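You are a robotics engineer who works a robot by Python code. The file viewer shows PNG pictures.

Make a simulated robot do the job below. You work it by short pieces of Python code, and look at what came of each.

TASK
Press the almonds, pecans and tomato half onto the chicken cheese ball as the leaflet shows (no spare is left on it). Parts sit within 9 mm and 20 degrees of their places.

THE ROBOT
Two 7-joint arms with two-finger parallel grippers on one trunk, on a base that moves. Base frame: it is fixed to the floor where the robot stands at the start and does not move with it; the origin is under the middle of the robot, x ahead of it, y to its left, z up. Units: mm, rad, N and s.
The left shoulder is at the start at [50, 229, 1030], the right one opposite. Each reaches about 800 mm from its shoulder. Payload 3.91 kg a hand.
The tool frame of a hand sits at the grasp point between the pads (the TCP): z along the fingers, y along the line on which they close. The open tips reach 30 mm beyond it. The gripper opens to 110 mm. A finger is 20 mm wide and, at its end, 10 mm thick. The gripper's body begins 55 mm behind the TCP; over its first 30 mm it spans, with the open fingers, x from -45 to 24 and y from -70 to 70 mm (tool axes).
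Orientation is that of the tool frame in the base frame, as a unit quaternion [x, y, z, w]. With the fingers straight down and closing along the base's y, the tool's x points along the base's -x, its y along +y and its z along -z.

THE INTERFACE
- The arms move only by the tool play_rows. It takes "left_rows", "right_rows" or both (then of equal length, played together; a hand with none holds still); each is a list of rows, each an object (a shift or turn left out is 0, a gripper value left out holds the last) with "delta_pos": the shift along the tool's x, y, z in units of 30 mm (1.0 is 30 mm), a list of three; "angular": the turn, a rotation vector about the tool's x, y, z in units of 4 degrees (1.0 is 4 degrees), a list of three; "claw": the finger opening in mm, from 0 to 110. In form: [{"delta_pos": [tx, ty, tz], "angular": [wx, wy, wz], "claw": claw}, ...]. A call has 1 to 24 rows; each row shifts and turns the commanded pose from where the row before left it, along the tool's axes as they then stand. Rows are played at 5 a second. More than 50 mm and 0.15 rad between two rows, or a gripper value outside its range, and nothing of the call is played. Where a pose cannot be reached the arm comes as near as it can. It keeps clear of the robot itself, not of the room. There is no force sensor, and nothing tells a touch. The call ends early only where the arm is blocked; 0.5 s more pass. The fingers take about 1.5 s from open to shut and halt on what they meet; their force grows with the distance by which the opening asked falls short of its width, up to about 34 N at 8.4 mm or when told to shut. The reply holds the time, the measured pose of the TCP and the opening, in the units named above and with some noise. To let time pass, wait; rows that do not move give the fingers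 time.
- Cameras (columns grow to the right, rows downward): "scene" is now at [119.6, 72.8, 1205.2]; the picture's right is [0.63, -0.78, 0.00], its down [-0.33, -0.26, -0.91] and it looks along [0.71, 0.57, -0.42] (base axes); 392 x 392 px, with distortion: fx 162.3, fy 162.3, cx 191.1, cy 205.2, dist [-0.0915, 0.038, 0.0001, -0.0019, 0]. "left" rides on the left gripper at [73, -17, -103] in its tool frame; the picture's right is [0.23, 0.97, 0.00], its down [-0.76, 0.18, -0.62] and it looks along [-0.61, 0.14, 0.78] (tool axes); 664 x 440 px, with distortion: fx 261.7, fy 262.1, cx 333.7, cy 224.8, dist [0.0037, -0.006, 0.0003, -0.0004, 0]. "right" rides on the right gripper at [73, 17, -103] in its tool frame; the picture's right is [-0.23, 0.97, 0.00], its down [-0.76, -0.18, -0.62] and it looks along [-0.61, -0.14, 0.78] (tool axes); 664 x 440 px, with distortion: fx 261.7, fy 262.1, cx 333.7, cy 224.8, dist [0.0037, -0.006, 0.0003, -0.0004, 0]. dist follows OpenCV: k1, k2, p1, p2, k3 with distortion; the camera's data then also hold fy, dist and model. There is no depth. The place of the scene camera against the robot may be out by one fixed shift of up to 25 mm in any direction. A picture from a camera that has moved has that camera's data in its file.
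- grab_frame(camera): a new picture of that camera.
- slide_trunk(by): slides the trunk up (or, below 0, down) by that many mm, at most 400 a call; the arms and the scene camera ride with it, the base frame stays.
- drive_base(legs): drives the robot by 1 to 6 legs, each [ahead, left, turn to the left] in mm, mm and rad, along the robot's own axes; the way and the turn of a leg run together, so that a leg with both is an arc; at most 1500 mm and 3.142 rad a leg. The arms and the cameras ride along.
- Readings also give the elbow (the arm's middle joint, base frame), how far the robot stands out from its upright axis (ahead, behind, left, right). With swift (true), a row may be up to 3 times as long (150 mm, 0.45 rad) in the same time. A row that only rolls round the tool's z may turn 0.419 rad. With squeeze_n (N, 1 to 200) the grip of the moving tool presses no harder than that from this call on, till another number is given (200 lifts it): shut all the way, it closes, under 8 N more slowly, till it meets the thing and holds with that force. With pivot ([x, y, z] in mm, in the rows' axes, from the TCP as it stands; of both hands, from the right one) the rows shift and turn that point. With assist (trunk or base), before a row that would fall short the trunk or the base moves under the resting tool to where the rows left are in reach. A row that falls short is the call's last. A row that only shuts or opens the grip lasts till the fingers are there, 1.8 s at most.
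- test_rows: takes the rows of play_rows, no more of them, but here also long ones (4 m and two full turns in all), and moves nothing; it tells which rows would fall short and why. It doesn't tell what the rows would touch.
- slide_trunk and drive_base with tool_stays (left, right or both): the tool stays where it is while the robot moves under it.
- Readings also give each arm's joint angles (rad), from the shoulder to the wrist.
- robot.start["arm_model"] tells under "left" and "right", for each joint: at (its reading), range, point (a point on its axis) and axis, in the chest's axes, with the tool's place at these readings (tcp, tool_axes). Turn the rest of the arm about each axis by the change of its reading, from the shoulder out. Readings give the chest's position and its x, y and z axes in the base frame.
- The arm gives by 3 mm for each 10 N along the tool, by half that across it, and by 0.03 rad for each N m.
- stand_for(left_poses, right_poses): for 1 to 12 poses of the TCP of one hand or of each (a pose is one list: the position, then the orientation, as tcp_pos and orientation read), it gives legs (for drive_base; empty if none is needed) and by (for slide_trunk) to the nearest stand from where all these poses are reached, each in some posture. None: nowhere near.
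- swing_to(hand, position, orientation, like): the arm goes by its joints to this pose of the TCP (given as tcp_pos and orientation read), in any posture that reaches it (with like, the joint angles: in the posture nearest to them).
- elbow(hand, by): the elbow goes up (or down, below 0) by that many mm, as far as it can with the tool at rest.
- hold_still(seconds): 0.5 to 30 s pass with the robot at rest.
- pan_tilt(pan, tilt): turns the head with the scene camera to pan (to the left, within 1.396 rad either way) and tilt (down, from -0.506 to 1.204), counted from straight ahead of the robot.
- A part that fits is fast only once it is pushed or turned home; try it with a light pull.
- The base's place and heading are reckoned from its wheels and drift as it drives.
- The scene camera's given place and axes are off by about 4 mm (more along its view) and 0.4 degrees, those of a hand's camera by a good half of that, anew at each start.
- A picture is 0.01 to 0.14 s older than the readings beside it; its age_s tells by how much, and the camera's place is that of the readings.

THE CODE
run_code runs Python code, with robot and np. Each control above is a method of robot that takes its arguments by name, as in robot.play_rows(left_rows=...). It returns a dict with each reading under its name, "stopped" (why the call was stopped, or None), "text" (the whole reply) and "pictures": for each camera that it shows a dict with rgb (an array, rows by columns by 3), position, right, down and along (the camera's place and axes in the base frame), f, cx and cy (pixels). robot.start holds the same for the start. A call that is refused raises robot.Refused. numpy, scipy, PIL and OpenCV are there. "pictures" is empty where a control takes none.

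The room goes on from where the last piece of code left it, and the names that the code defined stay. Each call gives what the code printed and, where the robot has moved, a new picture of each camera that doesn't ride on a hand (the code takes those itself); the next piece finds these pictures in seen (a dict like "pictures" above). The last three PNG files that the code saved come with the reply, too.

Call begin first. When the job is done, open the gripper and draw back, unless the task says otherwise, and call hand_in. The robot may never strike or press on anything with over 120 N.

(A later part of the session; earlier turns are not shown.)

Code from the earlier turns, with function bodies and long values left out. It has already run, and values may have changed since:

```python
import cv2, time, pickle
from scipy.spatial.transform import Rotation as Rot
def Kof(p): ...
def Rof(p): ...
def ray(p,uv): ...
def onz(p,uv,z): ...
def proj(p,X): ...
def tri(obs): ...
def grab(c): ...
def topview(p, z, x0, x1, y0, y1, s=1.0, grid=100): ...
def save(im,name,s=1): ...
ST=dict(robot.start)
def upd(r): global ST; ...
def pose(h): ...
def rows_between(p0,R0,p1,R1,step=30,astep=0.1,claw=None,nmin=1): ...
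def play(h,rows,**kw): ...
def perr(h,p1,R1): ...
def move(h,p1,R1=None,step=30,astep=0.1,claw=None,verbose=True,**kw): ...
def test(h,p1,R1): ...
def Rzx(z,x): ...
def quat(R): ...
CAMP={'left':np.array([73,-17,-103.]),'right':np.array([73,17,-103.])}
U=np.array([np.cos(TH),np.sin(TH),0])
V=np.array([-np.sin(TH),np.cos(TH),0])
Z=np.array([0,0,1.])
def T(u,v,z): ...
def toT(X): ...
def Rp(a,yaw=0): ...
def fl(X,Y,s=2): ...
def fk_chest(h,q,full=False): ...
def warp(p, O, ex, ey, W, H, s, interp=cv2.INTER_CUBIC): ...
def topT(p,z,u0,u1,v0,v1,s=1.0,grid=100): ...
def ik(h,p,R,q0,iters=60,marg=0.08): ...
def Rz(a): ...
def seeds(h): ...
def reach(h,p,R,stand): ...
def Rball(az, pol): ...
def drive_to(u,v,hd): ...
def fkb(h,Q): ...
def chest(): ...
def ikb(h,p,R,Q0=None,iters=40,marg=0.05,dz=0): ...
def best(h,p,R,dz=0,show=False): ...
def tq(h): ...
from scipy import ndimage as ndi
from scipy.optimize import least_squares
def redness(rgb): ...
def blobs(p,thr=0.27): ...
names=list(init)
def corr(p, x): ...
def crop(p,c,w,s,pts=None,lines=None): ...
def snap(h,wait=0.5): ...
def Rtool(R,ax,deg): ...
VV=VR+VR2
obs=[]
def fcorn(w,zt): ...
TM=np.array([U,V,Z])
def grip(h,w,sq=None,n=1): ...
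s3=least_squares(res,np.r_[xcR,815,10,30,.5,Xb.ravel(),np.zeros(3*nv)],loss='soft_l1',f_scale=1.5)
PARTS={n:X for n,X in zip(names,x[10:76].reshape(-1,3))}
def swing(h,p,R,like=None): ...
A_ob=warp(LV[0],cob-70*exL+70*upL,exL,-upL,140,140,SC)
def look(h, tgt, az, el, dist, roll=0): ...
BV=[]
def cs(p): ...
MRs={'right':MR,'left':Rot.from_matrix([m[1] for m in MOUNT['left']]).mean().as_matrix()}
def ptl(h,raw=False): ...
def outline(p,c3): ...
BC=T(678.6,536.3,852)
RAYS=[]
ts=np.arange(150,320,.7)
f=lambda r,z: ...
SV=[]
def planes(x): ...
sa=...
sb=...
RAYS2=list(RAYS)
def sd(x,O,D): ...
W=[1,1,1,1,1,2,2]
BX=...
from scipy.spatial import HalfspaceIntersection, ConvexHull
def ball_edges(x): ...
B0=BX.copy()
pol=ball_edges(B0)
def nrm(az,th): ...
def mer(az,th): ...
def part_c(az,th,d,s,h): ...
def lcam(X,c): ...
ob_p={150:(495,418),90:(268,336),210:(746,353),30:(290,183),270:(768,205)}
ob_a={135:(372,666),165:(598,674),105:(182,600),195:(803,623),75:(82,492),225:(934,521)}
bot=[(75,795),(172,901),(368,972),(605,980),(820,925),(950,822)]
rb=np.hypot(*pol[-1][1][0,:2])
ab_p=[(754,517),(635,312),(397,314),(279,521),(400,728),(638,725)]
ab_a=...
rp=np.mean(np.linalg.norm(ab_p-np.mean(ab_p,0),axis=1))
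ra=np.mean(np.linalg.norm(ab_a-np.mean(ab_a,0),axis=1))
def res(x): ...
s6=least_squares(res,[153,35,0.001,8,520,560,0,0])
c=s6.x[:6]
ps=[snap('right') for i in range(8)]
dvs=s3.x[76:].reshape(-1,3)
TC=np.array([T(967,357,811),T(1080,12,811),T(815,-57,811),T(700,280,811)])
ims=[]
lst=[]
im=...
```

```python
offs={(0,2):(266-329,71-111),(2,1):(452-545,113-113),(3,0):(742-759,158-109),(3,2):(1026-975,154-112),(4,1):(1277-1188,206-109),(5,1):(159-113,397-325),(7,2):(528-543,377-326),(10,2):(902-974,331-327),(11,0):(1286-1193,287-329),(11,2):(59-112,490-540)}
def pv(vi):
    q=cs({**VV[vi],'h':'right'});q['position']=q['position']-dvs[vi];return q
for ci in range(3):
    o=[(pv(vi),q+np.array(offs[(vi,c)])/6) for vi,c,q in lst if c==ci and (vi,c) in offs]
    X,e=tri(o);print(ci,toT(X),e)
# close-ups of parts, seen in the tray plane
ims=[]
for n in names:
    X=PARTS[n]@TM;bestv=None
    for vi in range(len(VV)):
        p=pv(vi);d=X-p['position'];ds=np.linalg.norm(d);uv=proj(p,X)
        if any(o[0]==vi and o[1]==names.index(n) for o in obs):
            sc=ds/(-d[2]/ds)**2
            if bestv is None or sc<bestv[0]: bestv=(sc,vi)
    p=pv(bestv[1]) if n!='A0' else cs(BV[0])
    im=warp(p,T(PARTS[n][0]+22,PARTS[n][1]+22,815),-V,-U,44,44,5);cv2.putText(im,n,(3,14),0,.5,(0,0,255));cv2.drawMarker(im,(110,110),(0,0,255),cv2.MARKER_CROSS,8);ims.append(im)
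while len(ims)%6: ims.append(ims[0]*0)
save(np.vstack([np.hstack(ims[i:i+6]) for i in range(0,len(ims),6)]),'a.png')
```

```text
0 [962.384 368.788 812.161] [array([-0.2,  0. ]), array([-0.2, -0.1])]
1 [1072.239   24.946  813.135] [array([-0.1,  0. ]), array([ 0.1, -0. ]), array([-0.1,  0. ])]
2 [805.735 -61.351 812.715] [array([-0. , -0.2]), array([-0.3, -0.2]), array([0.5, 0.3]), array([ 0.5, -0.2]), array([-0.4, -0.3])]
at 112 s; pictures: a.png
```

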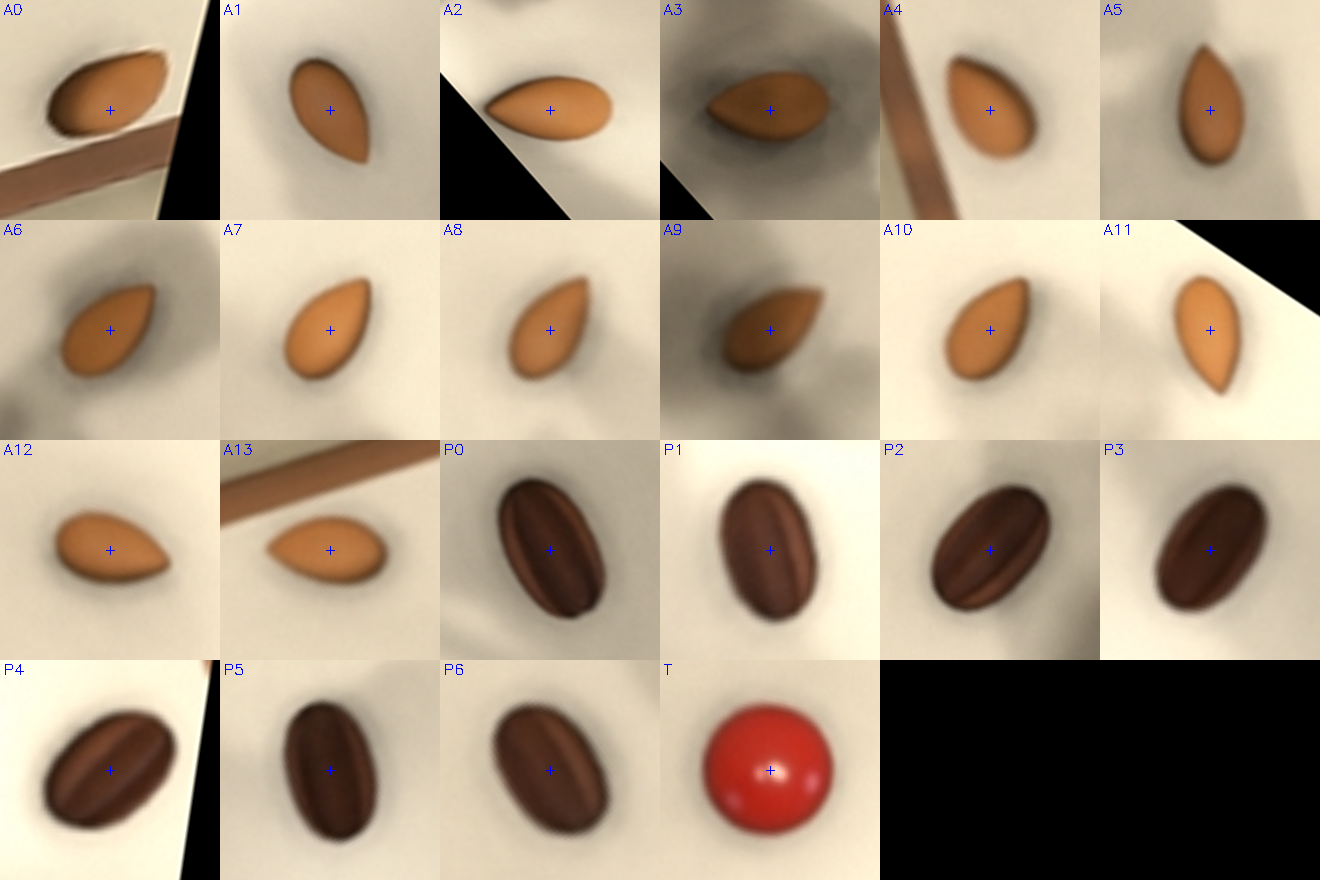

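```python
ZT=812.5
CMD={};YA={}
def swing2(h,p,a,yaw,like=None):
    R=Rp(a,yaw);swing(h,p,R,like);CMD[h]=(np.array(p,float),R);YA[h]=(a,yaw)
def camtool(p):
    R=Rof(p)@MRs[p['h']].T;return np.array(p['position'])-R@CAMP[p['h']],R
def rows_path(P,Rs):
    rows=[]
    for i in range(1,len(P)):
        rows.append({'delta_pos':(Rs[i-1].T@(P[i]-P[i-1])/30).tolist(),'angular':(np.degrees(Rot.from_matrix(Rs[i-1].T@Rs[i]).as_rotvec())/4).tolist()})
    return rows
def path(p0,ay0,p1,ay1,step=30,astep=.12,nmin=1):
    ang=np.hypot(np.radians(ay1[0]-ay0[0]),ay1[1]-ay0[1])
    n=int(max(nmin,np.ceil(np.linalg.norm(p1-p0)/step),np.ceil(ang/astep)))
    s=np.linspace(0,1,n+1)
    return [p0+(p1-p0)*t for t in s],[Rp(ay0[0]+(ay1[0]-ay0[0])*t,ay0[1]+(ay1[1]-ay0[1])*t) for t in s]
class Halt(Exception): pass
def go(h,p,a=None,yaw=None,step=30,astep=.12,nmin=1,check=True,pad=0,verbose=False,**kw):
    p=np.array(p,float);ay=(YA[h][0] if a is None else a,YA[h][1] if yaw is None else yaw)
    P,Rs=path(CMD[h][0],YA[h],p,ay,step,astep,nmin);rows=rows_path(P,Rs)+[{'delta_pos':[0,0,0]}]*pad
    for i in range(0,len(rows),24):
        rr=rows[i:i+24]
        if check:
            t=robot.test_rows(**{h+'_rows':rr})['text']
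            if 'every row' not in t: raise Halt(t)
        r=upd(robot.play_rows(**{h+'_rows':rr},**kw))
        j=min(i+len(rr),len(P)-1);t=j/(len(P)-1)
        if i==0: ay0=YA[h]
        CMD[h]=(P[j],Rs[j]);YA[h]=(ay0[0]+(ay[0]-ay0[0])*t,ay0[1]+(ay[1]-ay0[1])*t)
        if r.get('stopped'): raise Halt(r['text'])
    if verbose: print(h,tq(h),'err',perr(h,*CMD[h]),'q',ST[h+'_joint angles'])
def dev(p):
    pt,Rt=camtool(p);pc,Rc=CMD[p['h']]
    return toT(pt+Rt[:,2]*30-pc-Rc[:,2]*30).round(2),np.degrees(Rot.from_matrix(Rc.T@Rt).as_rotvec()).round(2)
def findpart(p,uvz,kind,size=48,s=5,z=815):
    im=warp(cs(p),T(uvz[0]+size/2,uvz[1]+size/2,z),-V,-U,size,size,s)
    f=im.astype(float);red=redness(im)
    m=(red>0.27)|((kind=='P')&(f[...,0]>f[...,2]+6)&(f[...,1]<70)&(red>0.15))
    m=ndi.binary_fill_holes(ndi.binary_opening(m,iterations=2))
    lab,n=ndi.label(m);c=size*s/2
    if n==0: return None
    i=min(range(1,n+1),key=lambda i:np.linalg.norm(np.array(ndi.center_of_mass(lab==i))-c)+(1e3 if (lab==i).sum()<60*s*s else 0))
    yy,xx=np.nonzero(lab==i);Q=np.c_[uvz[0]+size/2-(yy+.5)/s,uvz[1]+size/2-(xx+.5)/s]
    c=Q.mean(0);w,v=np.linalg.eigh(np.cov((Q-c).T));t=v[:,1];l=(Q-c)@t
    if (l**3).mean()<0: t=-t;l=-l
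    cont=cv2.findContours((lab==i).astype(np.uint8),cv2.RETR_EXTERNAL,cv2.CHAIN_APPROX_NONE)[0]
    cv2.drawContours(im,cont,-1,(0,255,0),1)
    px=lambda q:(int((uvz[1]+size/2-q[1])*s),int((uvz[0]+size/2-q[0])*s))
    cv2.arrowedLine(im,px(c),px(c+t*10),(0,0,255),1)
    return dict(c=c,az=np.arctan2(t[1],t[0]),L=np.ptp(l),W=np.ptp((Q-c)@v[:,0]),area=len(Q)/s/s,skew=(l**3).mean()/l.std()**3,im=im)
PP={}
for n in names:
    X=PARTS[n]@TM;bestv=None
    for vi in range(len(VV)):
        p=pv(vi);d=X-p['position'];ds=np.linalg.norm(d)
        if any(o[0]==vi and o[1]==names.index(n) for o in obs):
            sc=ds/(-d[2]/ds)**4
            if bestv is None or sc<bestv[0]: bestv=(sc,vi)
    p={**VV[bestv[1]],'h':'right'} if n!='A0' else BV[0]
    r=findpart(p,PARTS[n],n[0]);PP[n]=r;print(n,r['c'].round(1),round(np.degrees(r['az'])),round(r['L'],1),round(r['W'],1),round(r['skew'],3))
# park the left hand as a watcher, 310 mm from the ball
p,R=look('left',BC,115,12,320);print(test('left',p,R));move('left',p,R)
grip('right',44)
swing2('right',T(*PARTS['T'][:2],ZT+30+50),0,-1.2,ST['right_joint angles'])
p=snap('right');print(dev(p));r=findpart(p,PARTS['T'],'T',z=816);print({k:v for k,v in r.items() if k!='im'})
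save(p['rgb'][:300],'a.png',2);save(r['im'],'b.png')
```

```text
A0 [719.4 237.5] -63 26.0 14.2 0.054
A1 [781.3 255.1] -148 23.2 12.7 0.122
A2 [773.9 159.6] 90 25.0 12.6 0.12
A3 [828.2 192.3] 95 24.9 14.1 0.109
A4 [849.2 319.8] 39 23.3 12.6 0.094
A5 [900.6 226.2] 7 22.0 11.8 0.11
A6 [885.2  93.7] -46 23.2 13.0 0.118
A7 [930.7  89.5] -37 22.6 12.1 0.124
A8 [947.1 206.8] -35 22.3 12.3 0.121
A9 [950.6 159.8] -56 22.4 12.1 0.123
A10 [999.6 149.5] -35 23.0 13.3 0.127
A11 [1000.9  113.9] -168 23.2 12.6 0.124
A12 [955.6  28.6] -104 22.9 13.3 0.126
A13 [973.1 293.8] 85 23.3 13.1 0.102
P0 [762.9 213.2] -155 27.3 16.3 0.002
P1 [802.9  87.7] -167 27.2 16.7 0.005
P2 [880.8 262.9] -41 28.0 17.3 0.003
P3 [874.4 190. ] 145 27.1 16.3 0.011
P4 [840.  -23.5] -53 27.9 18.1 0.003
P5 [945.2 256.2] -167 27.4 16.4 0.006
P6 [892.1 309. ] -150 27.8 18.1 0.002
T [905.5  32.6] 26 26.0 25.9 0.003
every row is in reach
left at [374.2, 854.8, 935.8] err (array([-1. ,  0.2, -0.5]), 0.33) open 109.9 t 113.1
right swung to [904.4  32.1 892.8] err (array([-0.5, -0.7,  0.3]), 0.35) [1.422, 1.578, -1.503, 1.527, -1.564, 1.487, -1.588] t 115.3
(array([-0.28,  0.1 ,  0.08]), array([-0.16, -0.02,  0.07]))
{'c': array([904.511,  33.302]), 'az': np.float64(-1.282394562484951), 'L': np.float64(27.542858754606552), 'W': np.float64(25.83828706518207), 'area': 563.24, 'skew': np.float64(0.0027193062530940617)}
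at 116 s; pictures: scene, a.png, b.png
```

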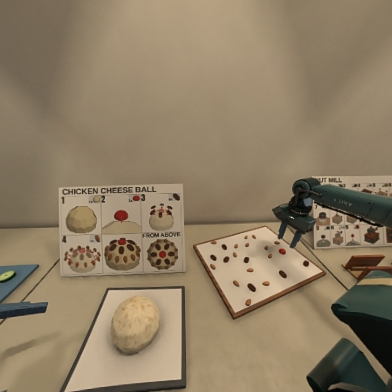

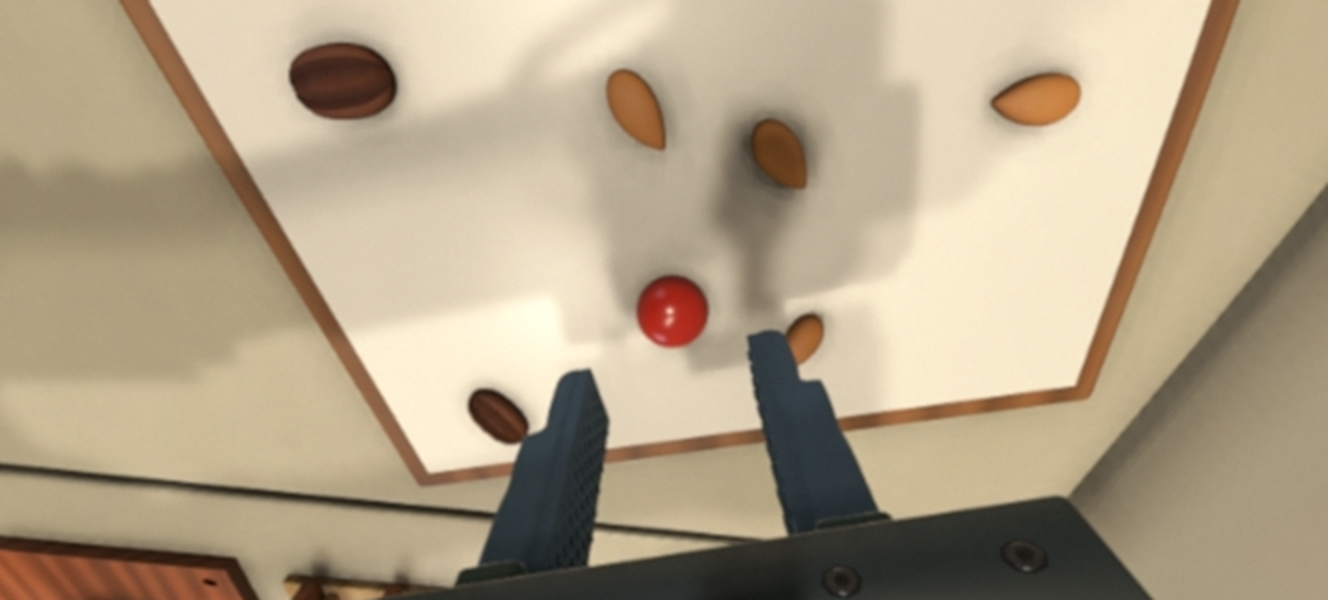

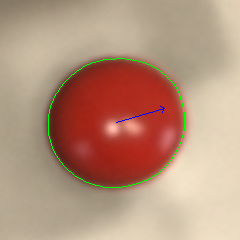

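```python
grip('right',38)
go('right',T(904.7,33.2,ZT+30+12),step=15)
go('right',T(904.7,33.2,ZT+30+2),step=4)
p=snap('right');print(dev(p));r=findpart(p,PARTS['T'],'T',z=816);print(r['c'],toT(camtool(p)[0]))
a=crop(p,(335,185),(160,120),4)
print(grip('right',0,sq=10))
p=snap('right');print(dev(p),ST['right_opening'])
b=crop(p,(335,185),(160,120),4)
go('right',T(904.7,33.2,ZT+30+30),step=8)
p=snap('right');print(dev(p),ST['right_opening'])
c=crop(p,(335,185),(160,120),4)
save(np.hstack([a,b]),'a.png');save(c,'b.png')
```

```text
(array([-1.27,  0.65, -0.15]), array([-0.12,  0.09, -0.02]))
[903.818  33.788] [903.394  33.785 844.353]
24.1
(array([-1.26,  0.67, -0.06]), array([-0.12,  0.09, -0.02])) 24.1
(array([-0.46,  0.32,  0.01]), array([-0.24,  0.1 , -0.06])) 24.1
at 122 s; pictures: scene, a.png, b.png
```

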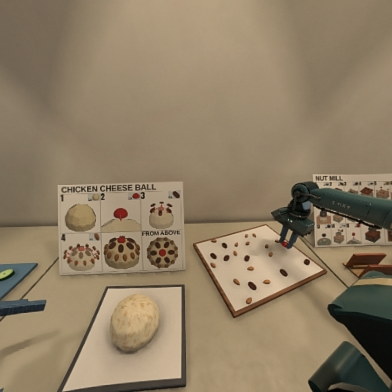

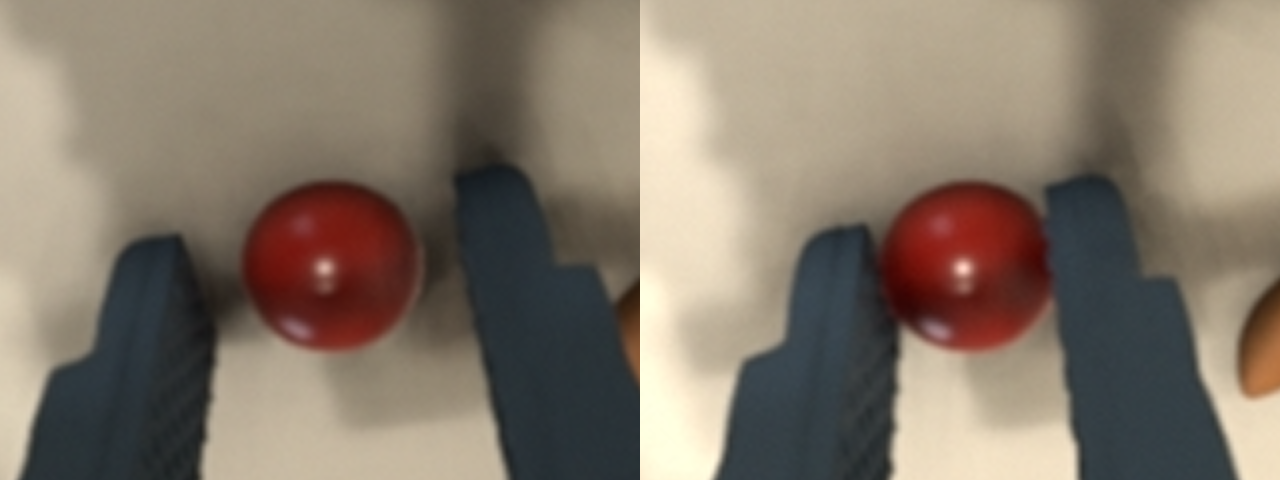

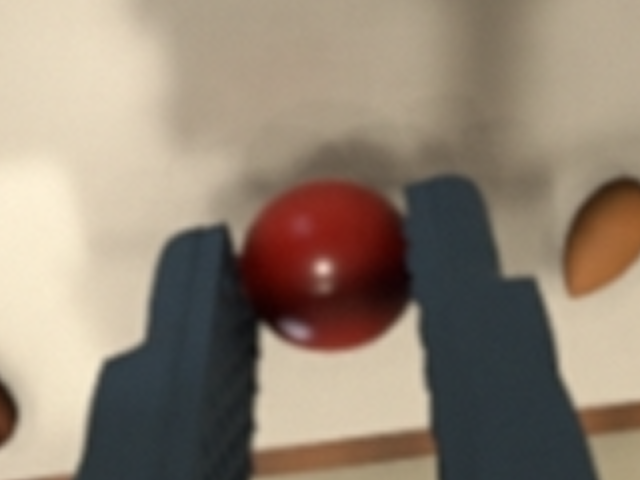

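```python
BT=np.array([BX[0],BX[1],0.])
def overlay_lines(pc,x=None):
    return [(proj(pc,v@TM),(0,0,255)) for n,v in ball_edges(BX if x is None else x) if (n@TM)@(pc['position']-v[0]@TM)>0]
def two(name='a.png',ov=False,tgt=None,wl=(150,150),wr=(220,220)):
    pr=snap('right');pl=snap('left',0)
    tgt=T(BX[0],BX[1],868) if tgt is None else tgt
    a=crop(pr,(335,165),wr,650/wr[0],None,overlay_lines(cs(pr)) if ov else None)[::-1,::-1]
    b=crop(pl,proj(cs(pl),tgt),wl,650/wl[0],None,overlay_lines(cs(pl)) if ov else None)[::-1,::-1]
    h=min(len(a),len(b));save(np.hstack([a[:h],b[:h]]),name);return pr,pl
go('right',T(880,60,990),step=30)
go('right',T(BX[0],BX[1],990),step=35)
go('right',T(BX[0],BX[1],887.5+32+20),step=15,verbose=True)
pr,pl=two(ov=True);print(dev(pr),ST['right_opening']);save(pl['rgb'][::-1,::-1].copy(),'b.png',2)
```

```text
right [679.1 534.8 941. ] err (array([ 1. , -0.5,  1.5]), 0.33) q [1.587, 0.37, -1.475, 1.969, -1.515, 1.656, 0.061]
(array([1.58, 0.44, 1.4 ]), array([ 0.15,  0.04, -0.13])) 24.1
at 129 s; pictures: scene, a.png, b.png
```

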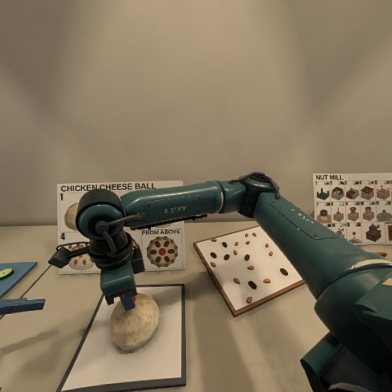

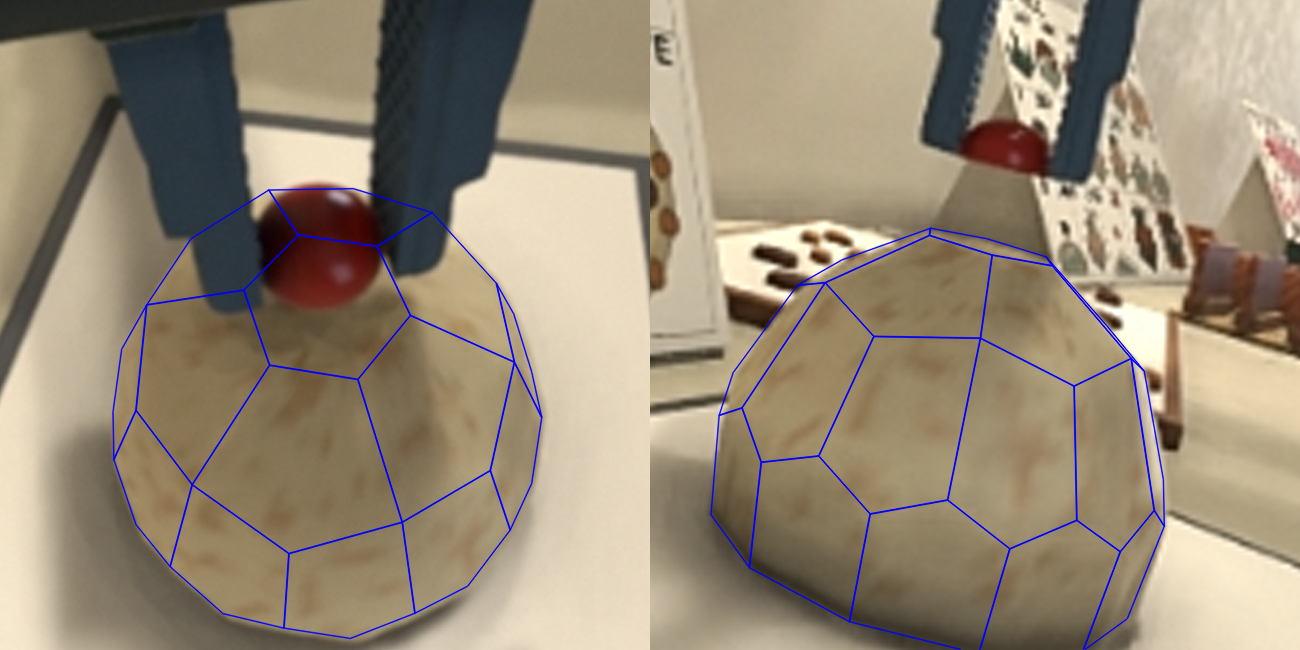

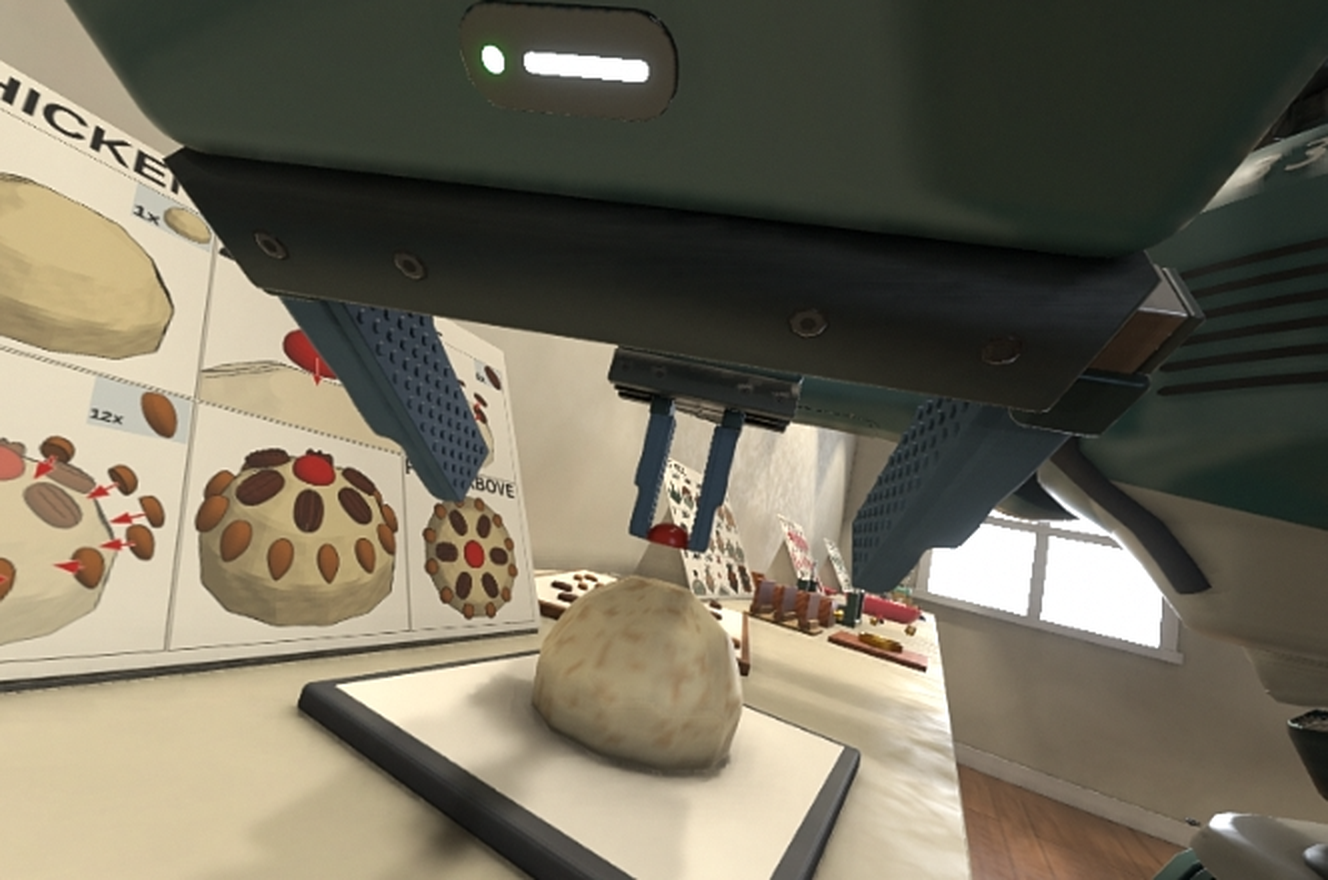

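```python
def multi(h,n=6):
    ps=[snap(h,0) for i in range(n)];p=ps[0];p['rgb']=np.mean([q['rgb'] for q in ps],0).round().astype(np.uint8);return p
pl=multi('left');pt,Rt=camtool(pr);pc=cs(pl)
def fing_lines(pc,pt,Rt,w,zt=30):
    L=[]
    for sy in(-1,1):
        Cc=np.array([[-10,sy*w/2,zt],[10,sy*w/2,zt],[10,sy*(w/2+10),zt],[-10,sy*(w/2+10),zt],[-10,sy*w/2,zt]])
        L.append((proj(pc,Cc@Rt.T+pt),(0,255,0)))
    return L
a=np.linspace(0,2*np.pi,30)
L=fing_lines(pc,pt,Rt,24.1)+[(proj(pc,np.c_[13*np.cos(a),13*np.sin(a),np.full(30,32)]@Rt.T+pt),(255,255,0))]
c=proj(pc,pt+Rt[:,2]*30)
save(np.hstack([crop(pl,c,(54,54),12)[::-1,::-1],crop(pl,c,(54,54),12,None,L)[::-1,::-1]]),'a.png')
print(toT(pc['position']),toT(pt))
```

```text
[542.467 818.83  918.62 ] [679.946 535.973 940.9  ]
at 129 s; pictures: a.png
```

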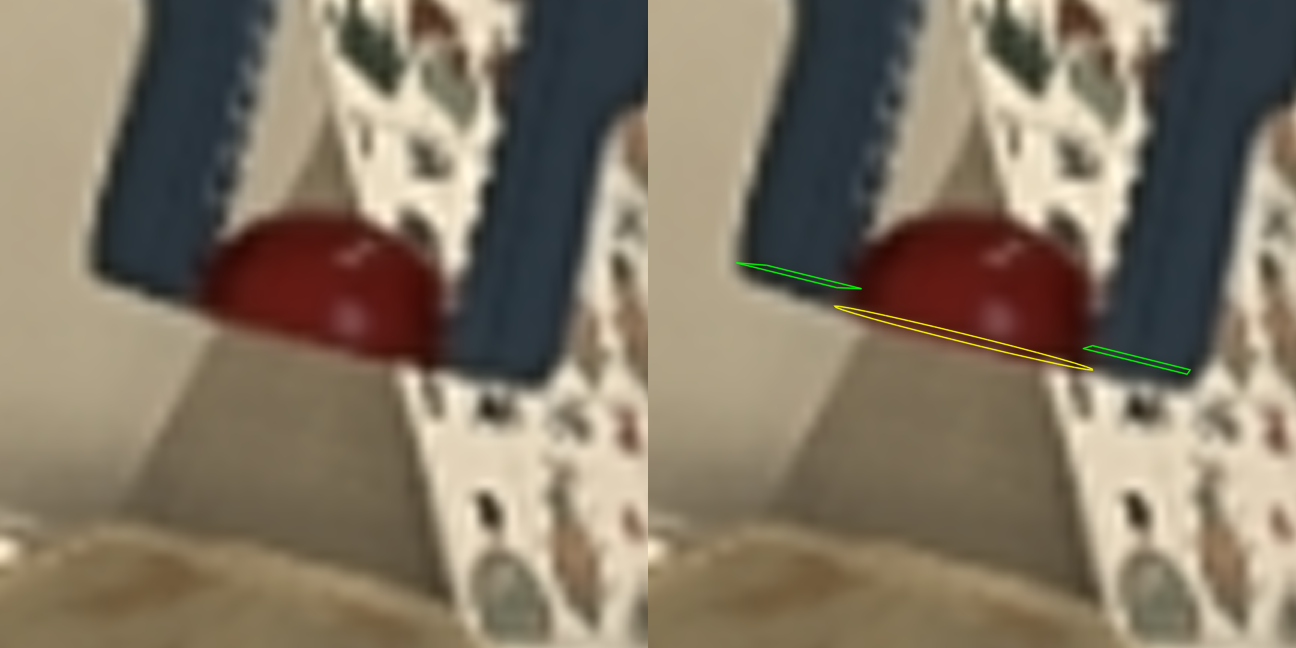

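```python
c0=T(BX[0]-1.0,BX[1]-.3,887.5+32)
go('right',c0+5*Z,step=6)
log=[]
for dz in (3,2,1,0,-1,-2,-3,-4):
    go('right',c0+dz*Z,check=False)
    p=snap('right');d=dev(p);log.append(p);print(dz,d,toT(camtool(p)[0]).round(2),ST['right_opening'])
    if d[0][2]>3.2: break
pr,pl=two(tgt=T(BX[0],BX[1],885),wl=(80,80),wr=(120,120))
```

```text
3 (array([-0.29,  0.68,  0.04]), array([ 0.22,  0.1 , -0.12])) [677.12 535.9  922.54] 24.1
2 (array([1.27, 2.5 , 0.38]), array([ 0.22, -0.01, -0.12])) [678.66 537.77 921.88] 24.1
1 (array([ 1.24, -0.31,  0.01]), array([0.19, 0.12, 0.03])) [678.64 534.89 920.51] 24.1
0 (array([ 1.24, -1.16, -0.2 ]), array([0.2 , 0.13, 0.05])) [678.64 534.04 919.3 ] 24.1
-1 (array([ 1.37, -0.85,  0.9 ]), array([ 0.31,  0.08, -0.08])) [678.82 534.39 919.39] 24.1
-2 (array([ 0.89, -0.85,  0.95]), array([ 0.17,  0.08, -0.  ])) [678.27 534.36 918.45] 24.1
-3 (array([ 0.89, -0.79,  1.96]), array([0.08, 0.05, 0.03])) [678.22 534.42 918.46] 24.1
-4 (array([ 0.77, -0.81,  2.86]), array([0.02, 0.04, 0.05])) [678.07 534.4  918.36] 24.1
at 138 s; pictures: scene, a.png
```

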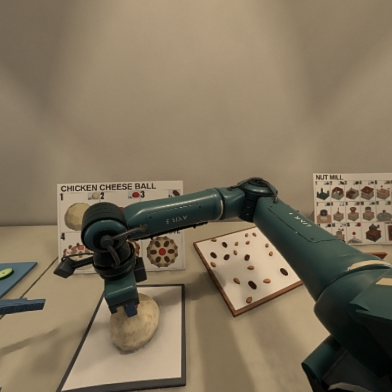

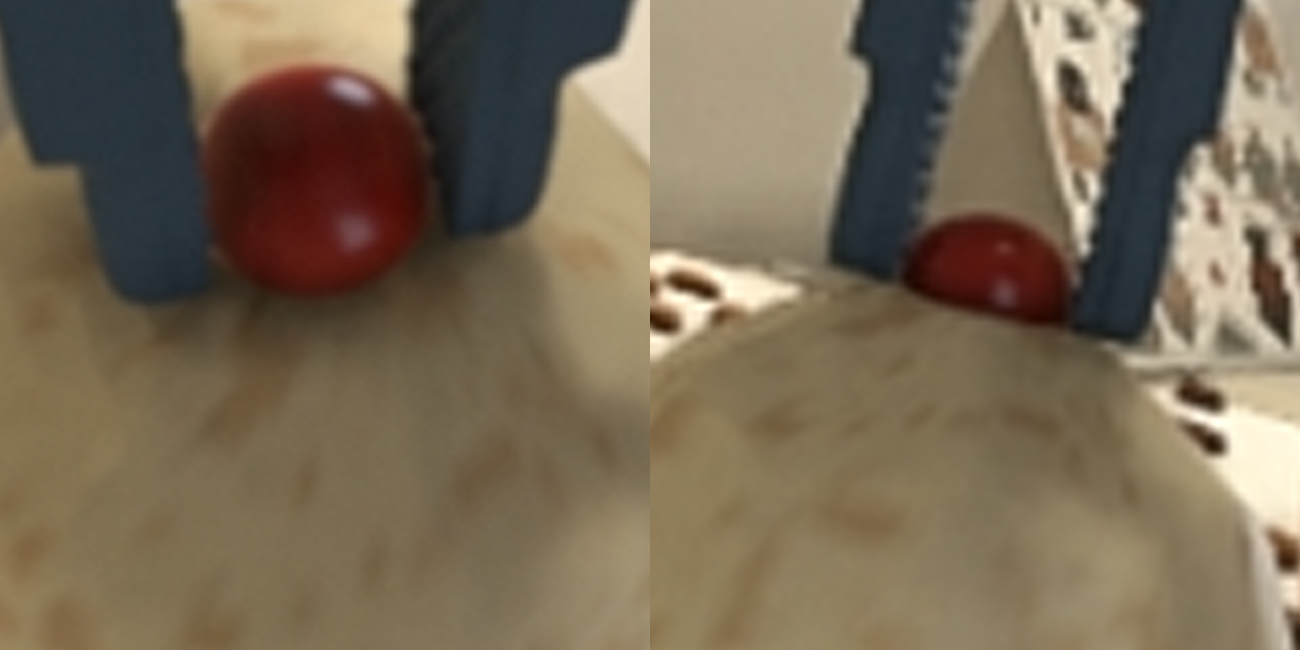

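```python
def redc(p,c,w=40):
    x0,y0=int(c[0]-w),int(c[1]-w);f=p['rgb'][y0:y0+2*w,x0:x0+2*w].astype(float)+2
    m=np.clip(((f[...,0]-f[...,1])/(f[...,0]+f[...,1])-.25)/.1,0,1)
    yy,xx=np.mgrid[:2*w,:2*w];return np.array([(m*xx).sum(),(m*yy).sum()])/m.sum()+[x0,y0],m.sum()
for p in log: print(redc(p,(337,190)))
go('right',c0-1.5*Z,check=False)
grip('right',34)
go('right',c0+30*Z,step=8)
pr,pl=two(tgt=T(BX[0],BX[1],885),wl=(80,80),wr=(120,120))
```

```text
(array([336.209, 189.93 ]), np.float64(1279.4494392017543))
(array([336.253, 189.939]), np.float64(1291.8735300244666))
(array([336.255, 189.948]), np.float64(1287.9481260024445))
(array([336.251, 189.928]), np.float64(1302.2568318309814))
(array([336.29 , 189.936]), np.float64(1291.1620504552693))
(array([336.223, 189.929]), np.float64(1284.5684778255295))
(array([336.252, 189.901]), np.float64(1286.9424539552376))
(array([336.276, 189.942]), np.float64(1291.102584997309))
at 141 s; pictures: scene, a.png
```

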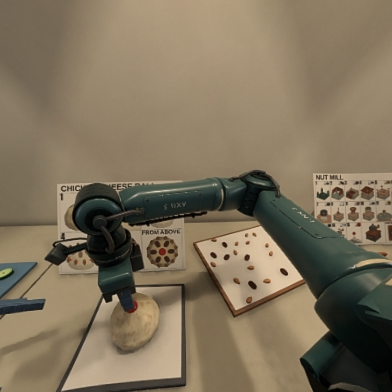

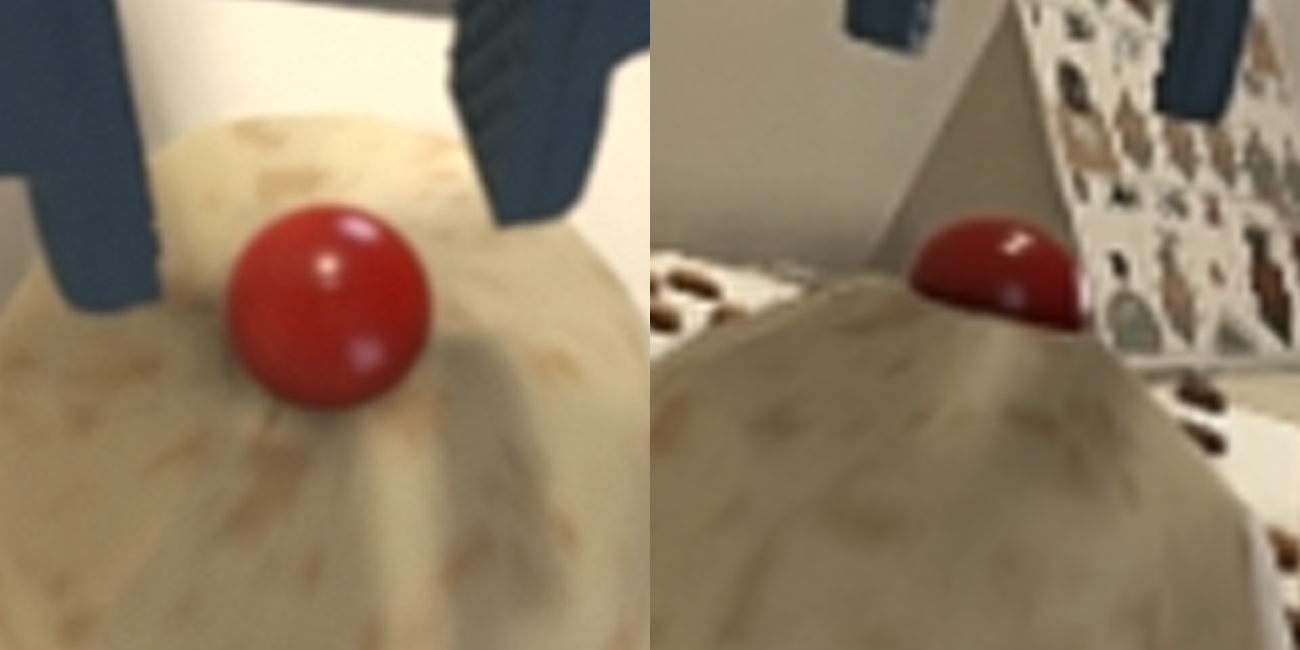

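```python
def tomato_xy(pr):
    r=findpart2(pr);return r
def findtom(p,z=891):
    im=warp(cs(p),T(BX[0]+25,BX[1]+25,z),-V,-U,50,50,5).astype(float)+2
    m=ndi.binary_fill_holes((im[...,0]-im[...,1])/(im[...,0]+im[...,1])>.28);yy,xx=np.nonzero(m)
    return np.array([BX[0]+25-(yy.mean()+.5)/5,BX[1]+25-(xx.mean()+.5)/5])
tx=findtom(pr);print(tx,BX[:2])
c1=T(tx[0]-1,tx[1],887.5+32.5)
go('right',c1+8*Z,step=10);go('right',c1,step=4)
p=snap('right');print(dev(p),findtom(p))
print(grip('right',0,sq=1.5,n=2))
p=snap('right');print(dev(p),findtom(p),redc(p,(337,190)),ST['right_opening'])
for dz in (2,5):
    go('right',c1+dz*Z,check=False)
    p=snap('right');print(dz,dev(p),findtom(p),redc(p,(337,190)),ST['right_opening'])
pr,pl=two(tgt=T(BX[0],BX[1],885),wl=(80,80),wr=(120,120))
```

```text
[677.708 534.331] [678.28  535.523]
(array([ 0.09, -0.19,  0.87]), array([ 0.17,  0.07, -0.03])) [676.716 535.024]
24.9
(array([ 0.17, -0.22,  0.86]), array([ 0.17,  0.07, -0.02])) [676.515 534.988] (array([336.358, 187.859]), np.float64(1290.264575107252)) 24.9
2 (array([ 0.01,  0.33, -0.9 ]), array([0.07, 0.1 , 0.02])) [676.358 535.377] (array([336.321, 187.863]), np.float64(1297.774524772648)) 24.9
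5 (array([-0.68,  0.14,  1.48]), array([ 0.08,  0.03, -0.07])) [676.187 532.01 ] (array([336.302, 187.889]), np.float64(1286.6638314122984)) 24.9
at 147 s; pictures: scene, a.png
```

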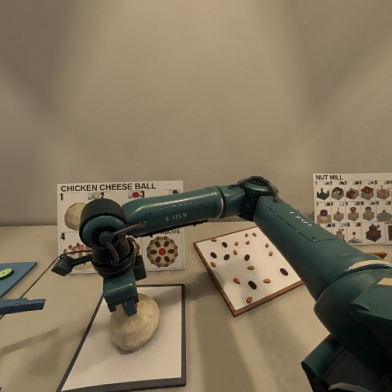

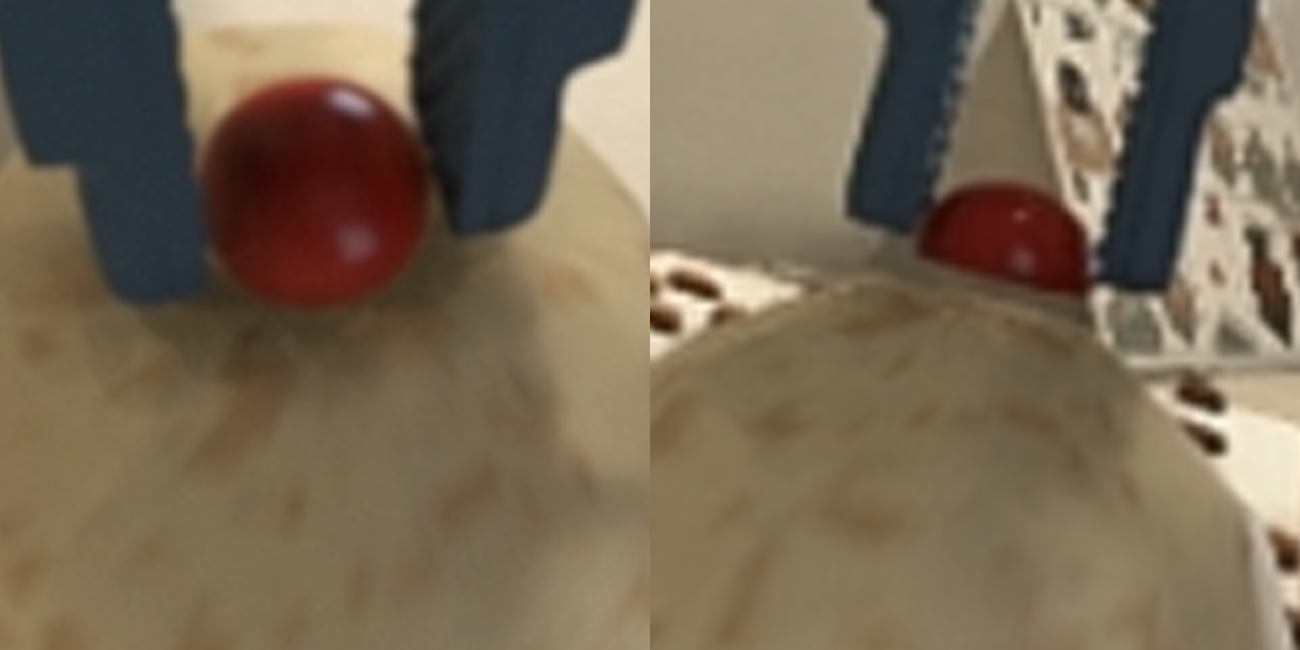

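```python
for dz in (6,7,8,9,10,9,8,7,6,5,5,5):
    go('right',c1+dz*Z,check=False)
    p=snap('right',0);d0=dev(p)[0]
    p=snap('right');print(dz,d0,dev(p),ST['chest position'],ST['right_joint angles'])
```

```text
6 [ 0.4  -0.7   1.18] (array([ 0.4 , -0.7 ,  1.18]), array([ 0.17, -0.1 , -0.03])) [207.1, 499.3, 1095.2] [1.562, 0.372, -1.494, 1.986, -1.548, 1.642, 0.075]
7 [ 0.4  -0.7   0.18] (array([ 0.39, -0.71,  0.18]), array([ 0.18, -0.1 , -0.03])) [207.1, 499.3, 1095.2] [1.562, 0.372, -1.494, 1.986, -1.548, 1.642, 0.075]
8 [-0.13 -0.61  0.6 ] (array([-0.05, -0.6 ,  0.53]), array([ 0.15, -0.07,  0.02])) [207.1, 499.3, 1095.2] [1.564, 0.375, -1.491, 1.99, -1.543, 1.644, 0.075]
9 [-0.19  0.65  0.85] (array([-0.28,  0.59,  0.85]), array([ 0.1 , -0.02,  0.01])) [207.1, 499.3, 1095.2] [1.566, 0.372, -1.489, 1.984, -1.541, 1.646, 0.075]
10 [-0.25  0.36  0.26] (array([-0.16,  0.31,  0.27]), array([ 0.16,  0.06, -0.01])) [207.1, 499.3, 1095.2] [1.567, 0.372, -1.487, 1.984, -1.539, 1.648, 0.075]
9 [ 0.31 -0.01 -0.16] (array([ 0.31,  0.01, -0.17]), array([ 0.21,  0.03, -0.  ])) [207.1, 499.3, 1095.2] [1.566, 0.372, -1.489, 1.984, -1.541, 1.646, 0.075]
8 [ 0.85 -0.34  0.24] (array([ 0.84, -0.32,  0.23]), array([ 0.1 , -0.  , -0.05])) [207.1, 499.3, 1095.2] [1.564, 0.372, -1.491, 1.984, -1.543, 1.644, 0.075]
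7 [ 0.41 -0.44 -0.54] (array([ 0.41, -0.43, -0.55]), array([ 0.16, -0.  ,  0.02])) [207.1, 499.3, 1095.2] [1.562, 0.372, -1.492, 1.986, -1.546, 1.642, 0.075]
6 [ 0.41 -0.43  0.45] (array([ 0.52, -0.45,  0.45]), array([ 0.15, -0.01,  0.02])) [207.1, 499.3, 1095.2] [1.562, 0.372, -1.492, 1.986, -1.546, 1.642, 0.075]
5 [1.48 0.9  0.03] (array([1.48, 0.91, 0.02]), array([ 0.23,  0.04, -0.  ])) [207.1, 499.3, 1095.2] [1.56, 0.372, -1.494, 1.986, -1.548, 1.642, 0.075]
5 [1.58 0.88 0.02] (array([1.59, 0.88, 0.02]), array([0.22, 0.04, 0.  ])) [207.1, 499.3, 1095.2] [1.56, 0.372, -1.494, 1.986, -1.548, 1.642, 0.075]
5 [1.59 0.89 0.02] (array([1.6 , 0.88, 0.02]), array([0.22, 0.03, 0.  ])) [207.1, 499.3, 1095.2] [1.56, 0.372, -1.494, 1.986, -1.548, 1.642, 0.075]
at 158 s; pictures: scene
```

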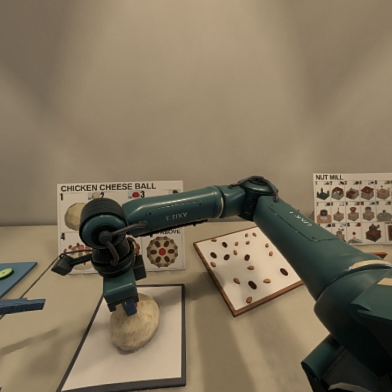

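```python
print(grip('right',0,sq=10))
p=snap('right');print(redc(p,(337,190)),ST['right_opening'])
c1=T(BX[0]-.4,BX[1],920.4)
for dz in (2,0,-2,-4):
    go('right',c1+dz*Z,check=False)
    p=snap('right');print(dz,dev(p),toT(camtool(p)[0]).round(2),redc(p,(337,190))[0])
p=snap('right',2);print(dev(p),toT(camtool(p)[0]).round(2),redc(p,(337,190))[0])
pl_a=multi('left')
grip('right',36)
p=snap('right');print('open',dev(p),findtom(p))
go('right',c1+0*Z,check=False)
p=snap('right');print('up',dev(p),findtom(p))
pl_b=multi('left')
ydir=CMD['right'][1][:,1];print(toT(ydir))
go('right',c1+3*ydir,check=False)
p=snap('right');print('side',dev(p),findtom(p))
print(grip('right',0,sq=1,n=2))
p=snap('right');print('nudge',dev(p),findtom(p),ST['right_opening'])
pl_c=multi('left')
save(np.hstack([crop(q,proj(cs(q),T(BX[0],BX[1],890)),(54,54),8)[::-1,::-1] for q in (pl_a,pl_b,pl_c)]),'a.png')
```

```text
24.3
(array([336.278, 187.999]), np.float64(1265.0583588539184)) 24.3
2 (array([0.89, 1.21, 0.12]), array([ 0.13, -0.07, -0.08])) [678.82 536.79 922.52] [336.193 187.854]
0 (array([-0.21,  1.13,  0.71]), array([ 0.17,  0.03, -0.07])) [677.76 536.67 921.11] [336.237 187.869]
-2 (array([ 0.93, -0.58,  1.59]), array([ 0.09,  0.03, -0.03])) [678.86 534.95 919.99] [336.236 187.896]
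-4 (array([ 0.98, -0.55,  3.57]), array([ 0.07,  0.04, -0.03])) [678.9  534.97 919.97] [336.227 187.944]
(array([ 0.92, -0.5 ,  3.46]), array([ 0.07,  0.05, -0.06])) [678.84 535.02 919.86] [336.232 188.005]
open (array([1.36, 0.4 , 0.85]), array([-0.03,  0.03, -0.2 ])) [678.499 537.321]
up (array([ 0.44, -0.34,  0.78]), array([ 0.03, -0.06, -0.12])) [678.77  535.999]
[0.932 0.362 0.   ]
side (array([ 1.38, -0.32,  0.12]), array([ 0.06, -0.  , -0.11])) [679.454 537.653]
24.3
nudge (array([1.06, 0.82, 0.14]), array([ 0.14,  0.08, -0.05])) [680.953 539.551] 24.4
at 171 s; pictures: scene, a.png
```

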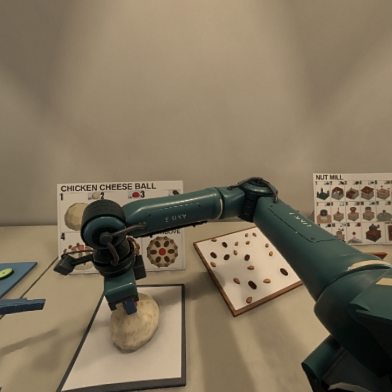

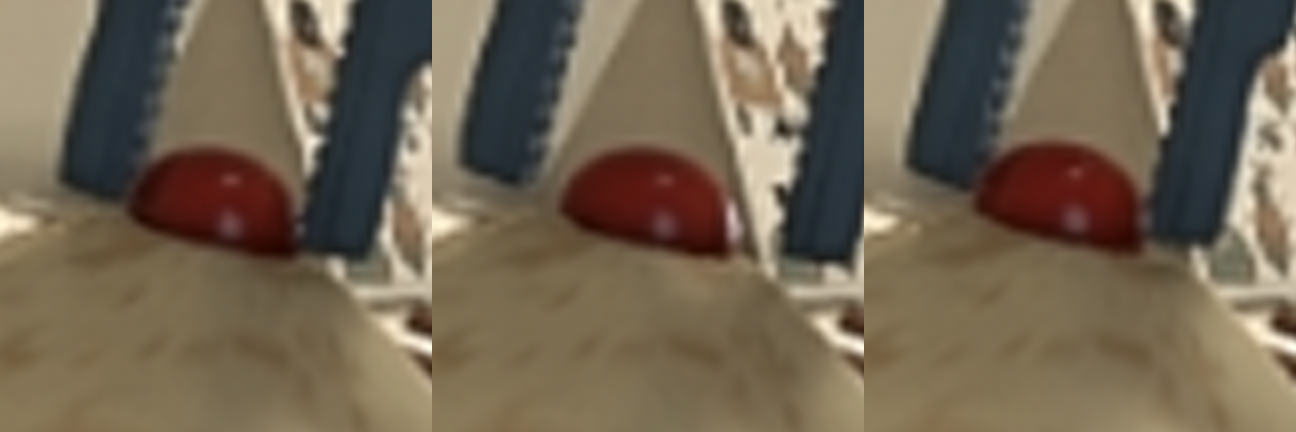

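```python
def gray(p): return cv2.GaussianBlur(p['rgb'].astype('f4').mean(2),(0,0),.7)
def track(p0,p1,box):
    x0,y0,x1,y1=[int(b) for b in box];g0=gray(p0);g1=gray(p1)
    M=np.array([[1,0,x0],[0,1,y0]],'f4')
    try: cc,M=cv2.findTransformECC(g0[y0:y1,x0:x1].copy(),g1,M,cv2.MOTION_TRANSLATION,(3,100,1e-6),None,1)
    except cv2.error: return np.array([np.nan,np.nan])
    return M[:,2]-[x0,y0]
grip('right',36);
tx=np.array([681.0,537.3])
go('right',T(*tx,920.2),check=False);print(grip('right',0,sq=10))
go('right',T(*tx,924),check=False);go('right',T(BX[0]-.4,BX[1],924),check=False)
c1=T(BX[0]-.4,BX[1],920.0)
ref=None;rec=[]
for dz in (3,2,1,0.5,0,-.5,-1,-2,-4,-4,-2,-1,-.5,0,.5,1,1.5):
    go('right',c1+dz*Z,check=False)
    p=snap('right');pl=multi('left',3)
    if ref is None:
        ref=pl;cb=proj(cs(pl),c1+62*Z);bx=(cb[0]-55,cb[1]-22,cb[0]+55,cb[1]+8);cc=proj(cs(pl),BC);bb=(cc[0]-45,cc[1]-35,cc[0]+45,cc[1]+10)
        J=np.array([proj(cs(pl),c1+62*Z+d)-cb for d in (Z,np.cross(Z,cs(pl)['along'])/np.linalg.norm(np.cross(Z,cs(pl)['along'])))]).T
    m=np.linalg.solve(J,track(ref,pl,bx));mb=np.linalg.solve(J,track(ref,pl,bb))
    rec.append((dz,m,mb));print(dz,'hand up/side',(m+[3,0]).round(2),'ball',mb.round(2),dev(p)[0],redc(p,(337,190))[0].round(2))
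im=ref['rgb'].copy();cv2.rectangle(im,(int(bx[0]),int(bx[1])),(int(bx[2]),int(bx[3])),(255,0,0));cv2.rectangle(im,(int(bb[0]),int(bb[1])),(int(bb[2]),int(bb[3])),(255,0,0));save(im[::-1,::-1].copy(),'a.png',2)
```

```text
23.5
3 hand up/side [3. 0.] ball [0. 0.] [ 0.03 -0.03  0.38] [336.33 187.76]
2 hand up/side [ 2.08 -0.03] ball [0.01 0.  ] [0.86 0.29 0.28] [336.34 187.73]
1 hand up/side [ 1.13 -0.04] ball [ 0.04 -0.01] [0.87 0.08 1.04] [336.32 187.78]
0.5 hand up/side [0.71 0.04] ball [0.06 0.05] [ 0.94  0.54 -0.18] [336.32 187.81]
0 hand up/side [0.71 0.04] ball [0.02 0.02] [0.95 0.55 0.32] [336.34 187.81]
-0.5 hand up/side [0.67 0.07] ball [0.06 0.07] [0.95 0.55 0.82] [336.34 187.8 ]
-1 hand up/side [0.66 0.17] ball [-0.01  0.21] [0.96 0.48 1.3 ] [336.32 187.81]
-2 hand up/side [0.6  0.24] ball [-0.01  0.3 ] [0.89 0.53 2.29] [336.35 187.79]
-4 hand up/side [0.52 0.3 ] ball [-0.08  0.53] [0.92 0.58 4.34] [336.33 187.81]
-4 hand up/side [0.42 0.33] ball [-0.14  0.53] [0.92 0.57 4.24] [336.33 187.82]
-2 hand up/side [0.39 0.24] ball [-0.2   0.44] [0.88 0.54 2.26] [336.31 187.81]
-1 hand up/side [0.42 0.08] ball [-0.25  0.2 ] [0.93 0.56 1.28] [336.34 187.81]
-0.5 hand up/side [0.52 0.13] ball [-0.13  0.21] [0.93 0.56 0.78] [336.32 187.82]
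0 hand up/side [0.48 0.08] ball [-0.21  0.14] [0.95 0.54 0.32] [336.34 187.85]
0.5 hand up/side [ 0.54 -0.04] ball [-0.09 -0.  ] [ 0.81  0.5  -0.15] [336.34 187.86]
1 hand up/side [0.63 0.03] ball [-0.04 -0.  ] [ 0.9   0.5  -0.66] [336.32 187.84]
1.5 hand up/side [ 1.05 -0.03] ball [-0.02 -0.  ] [ 1.22 -0.16  0.19] [336.36 187.79]
at 190 s; pictures: scene, a.png
```

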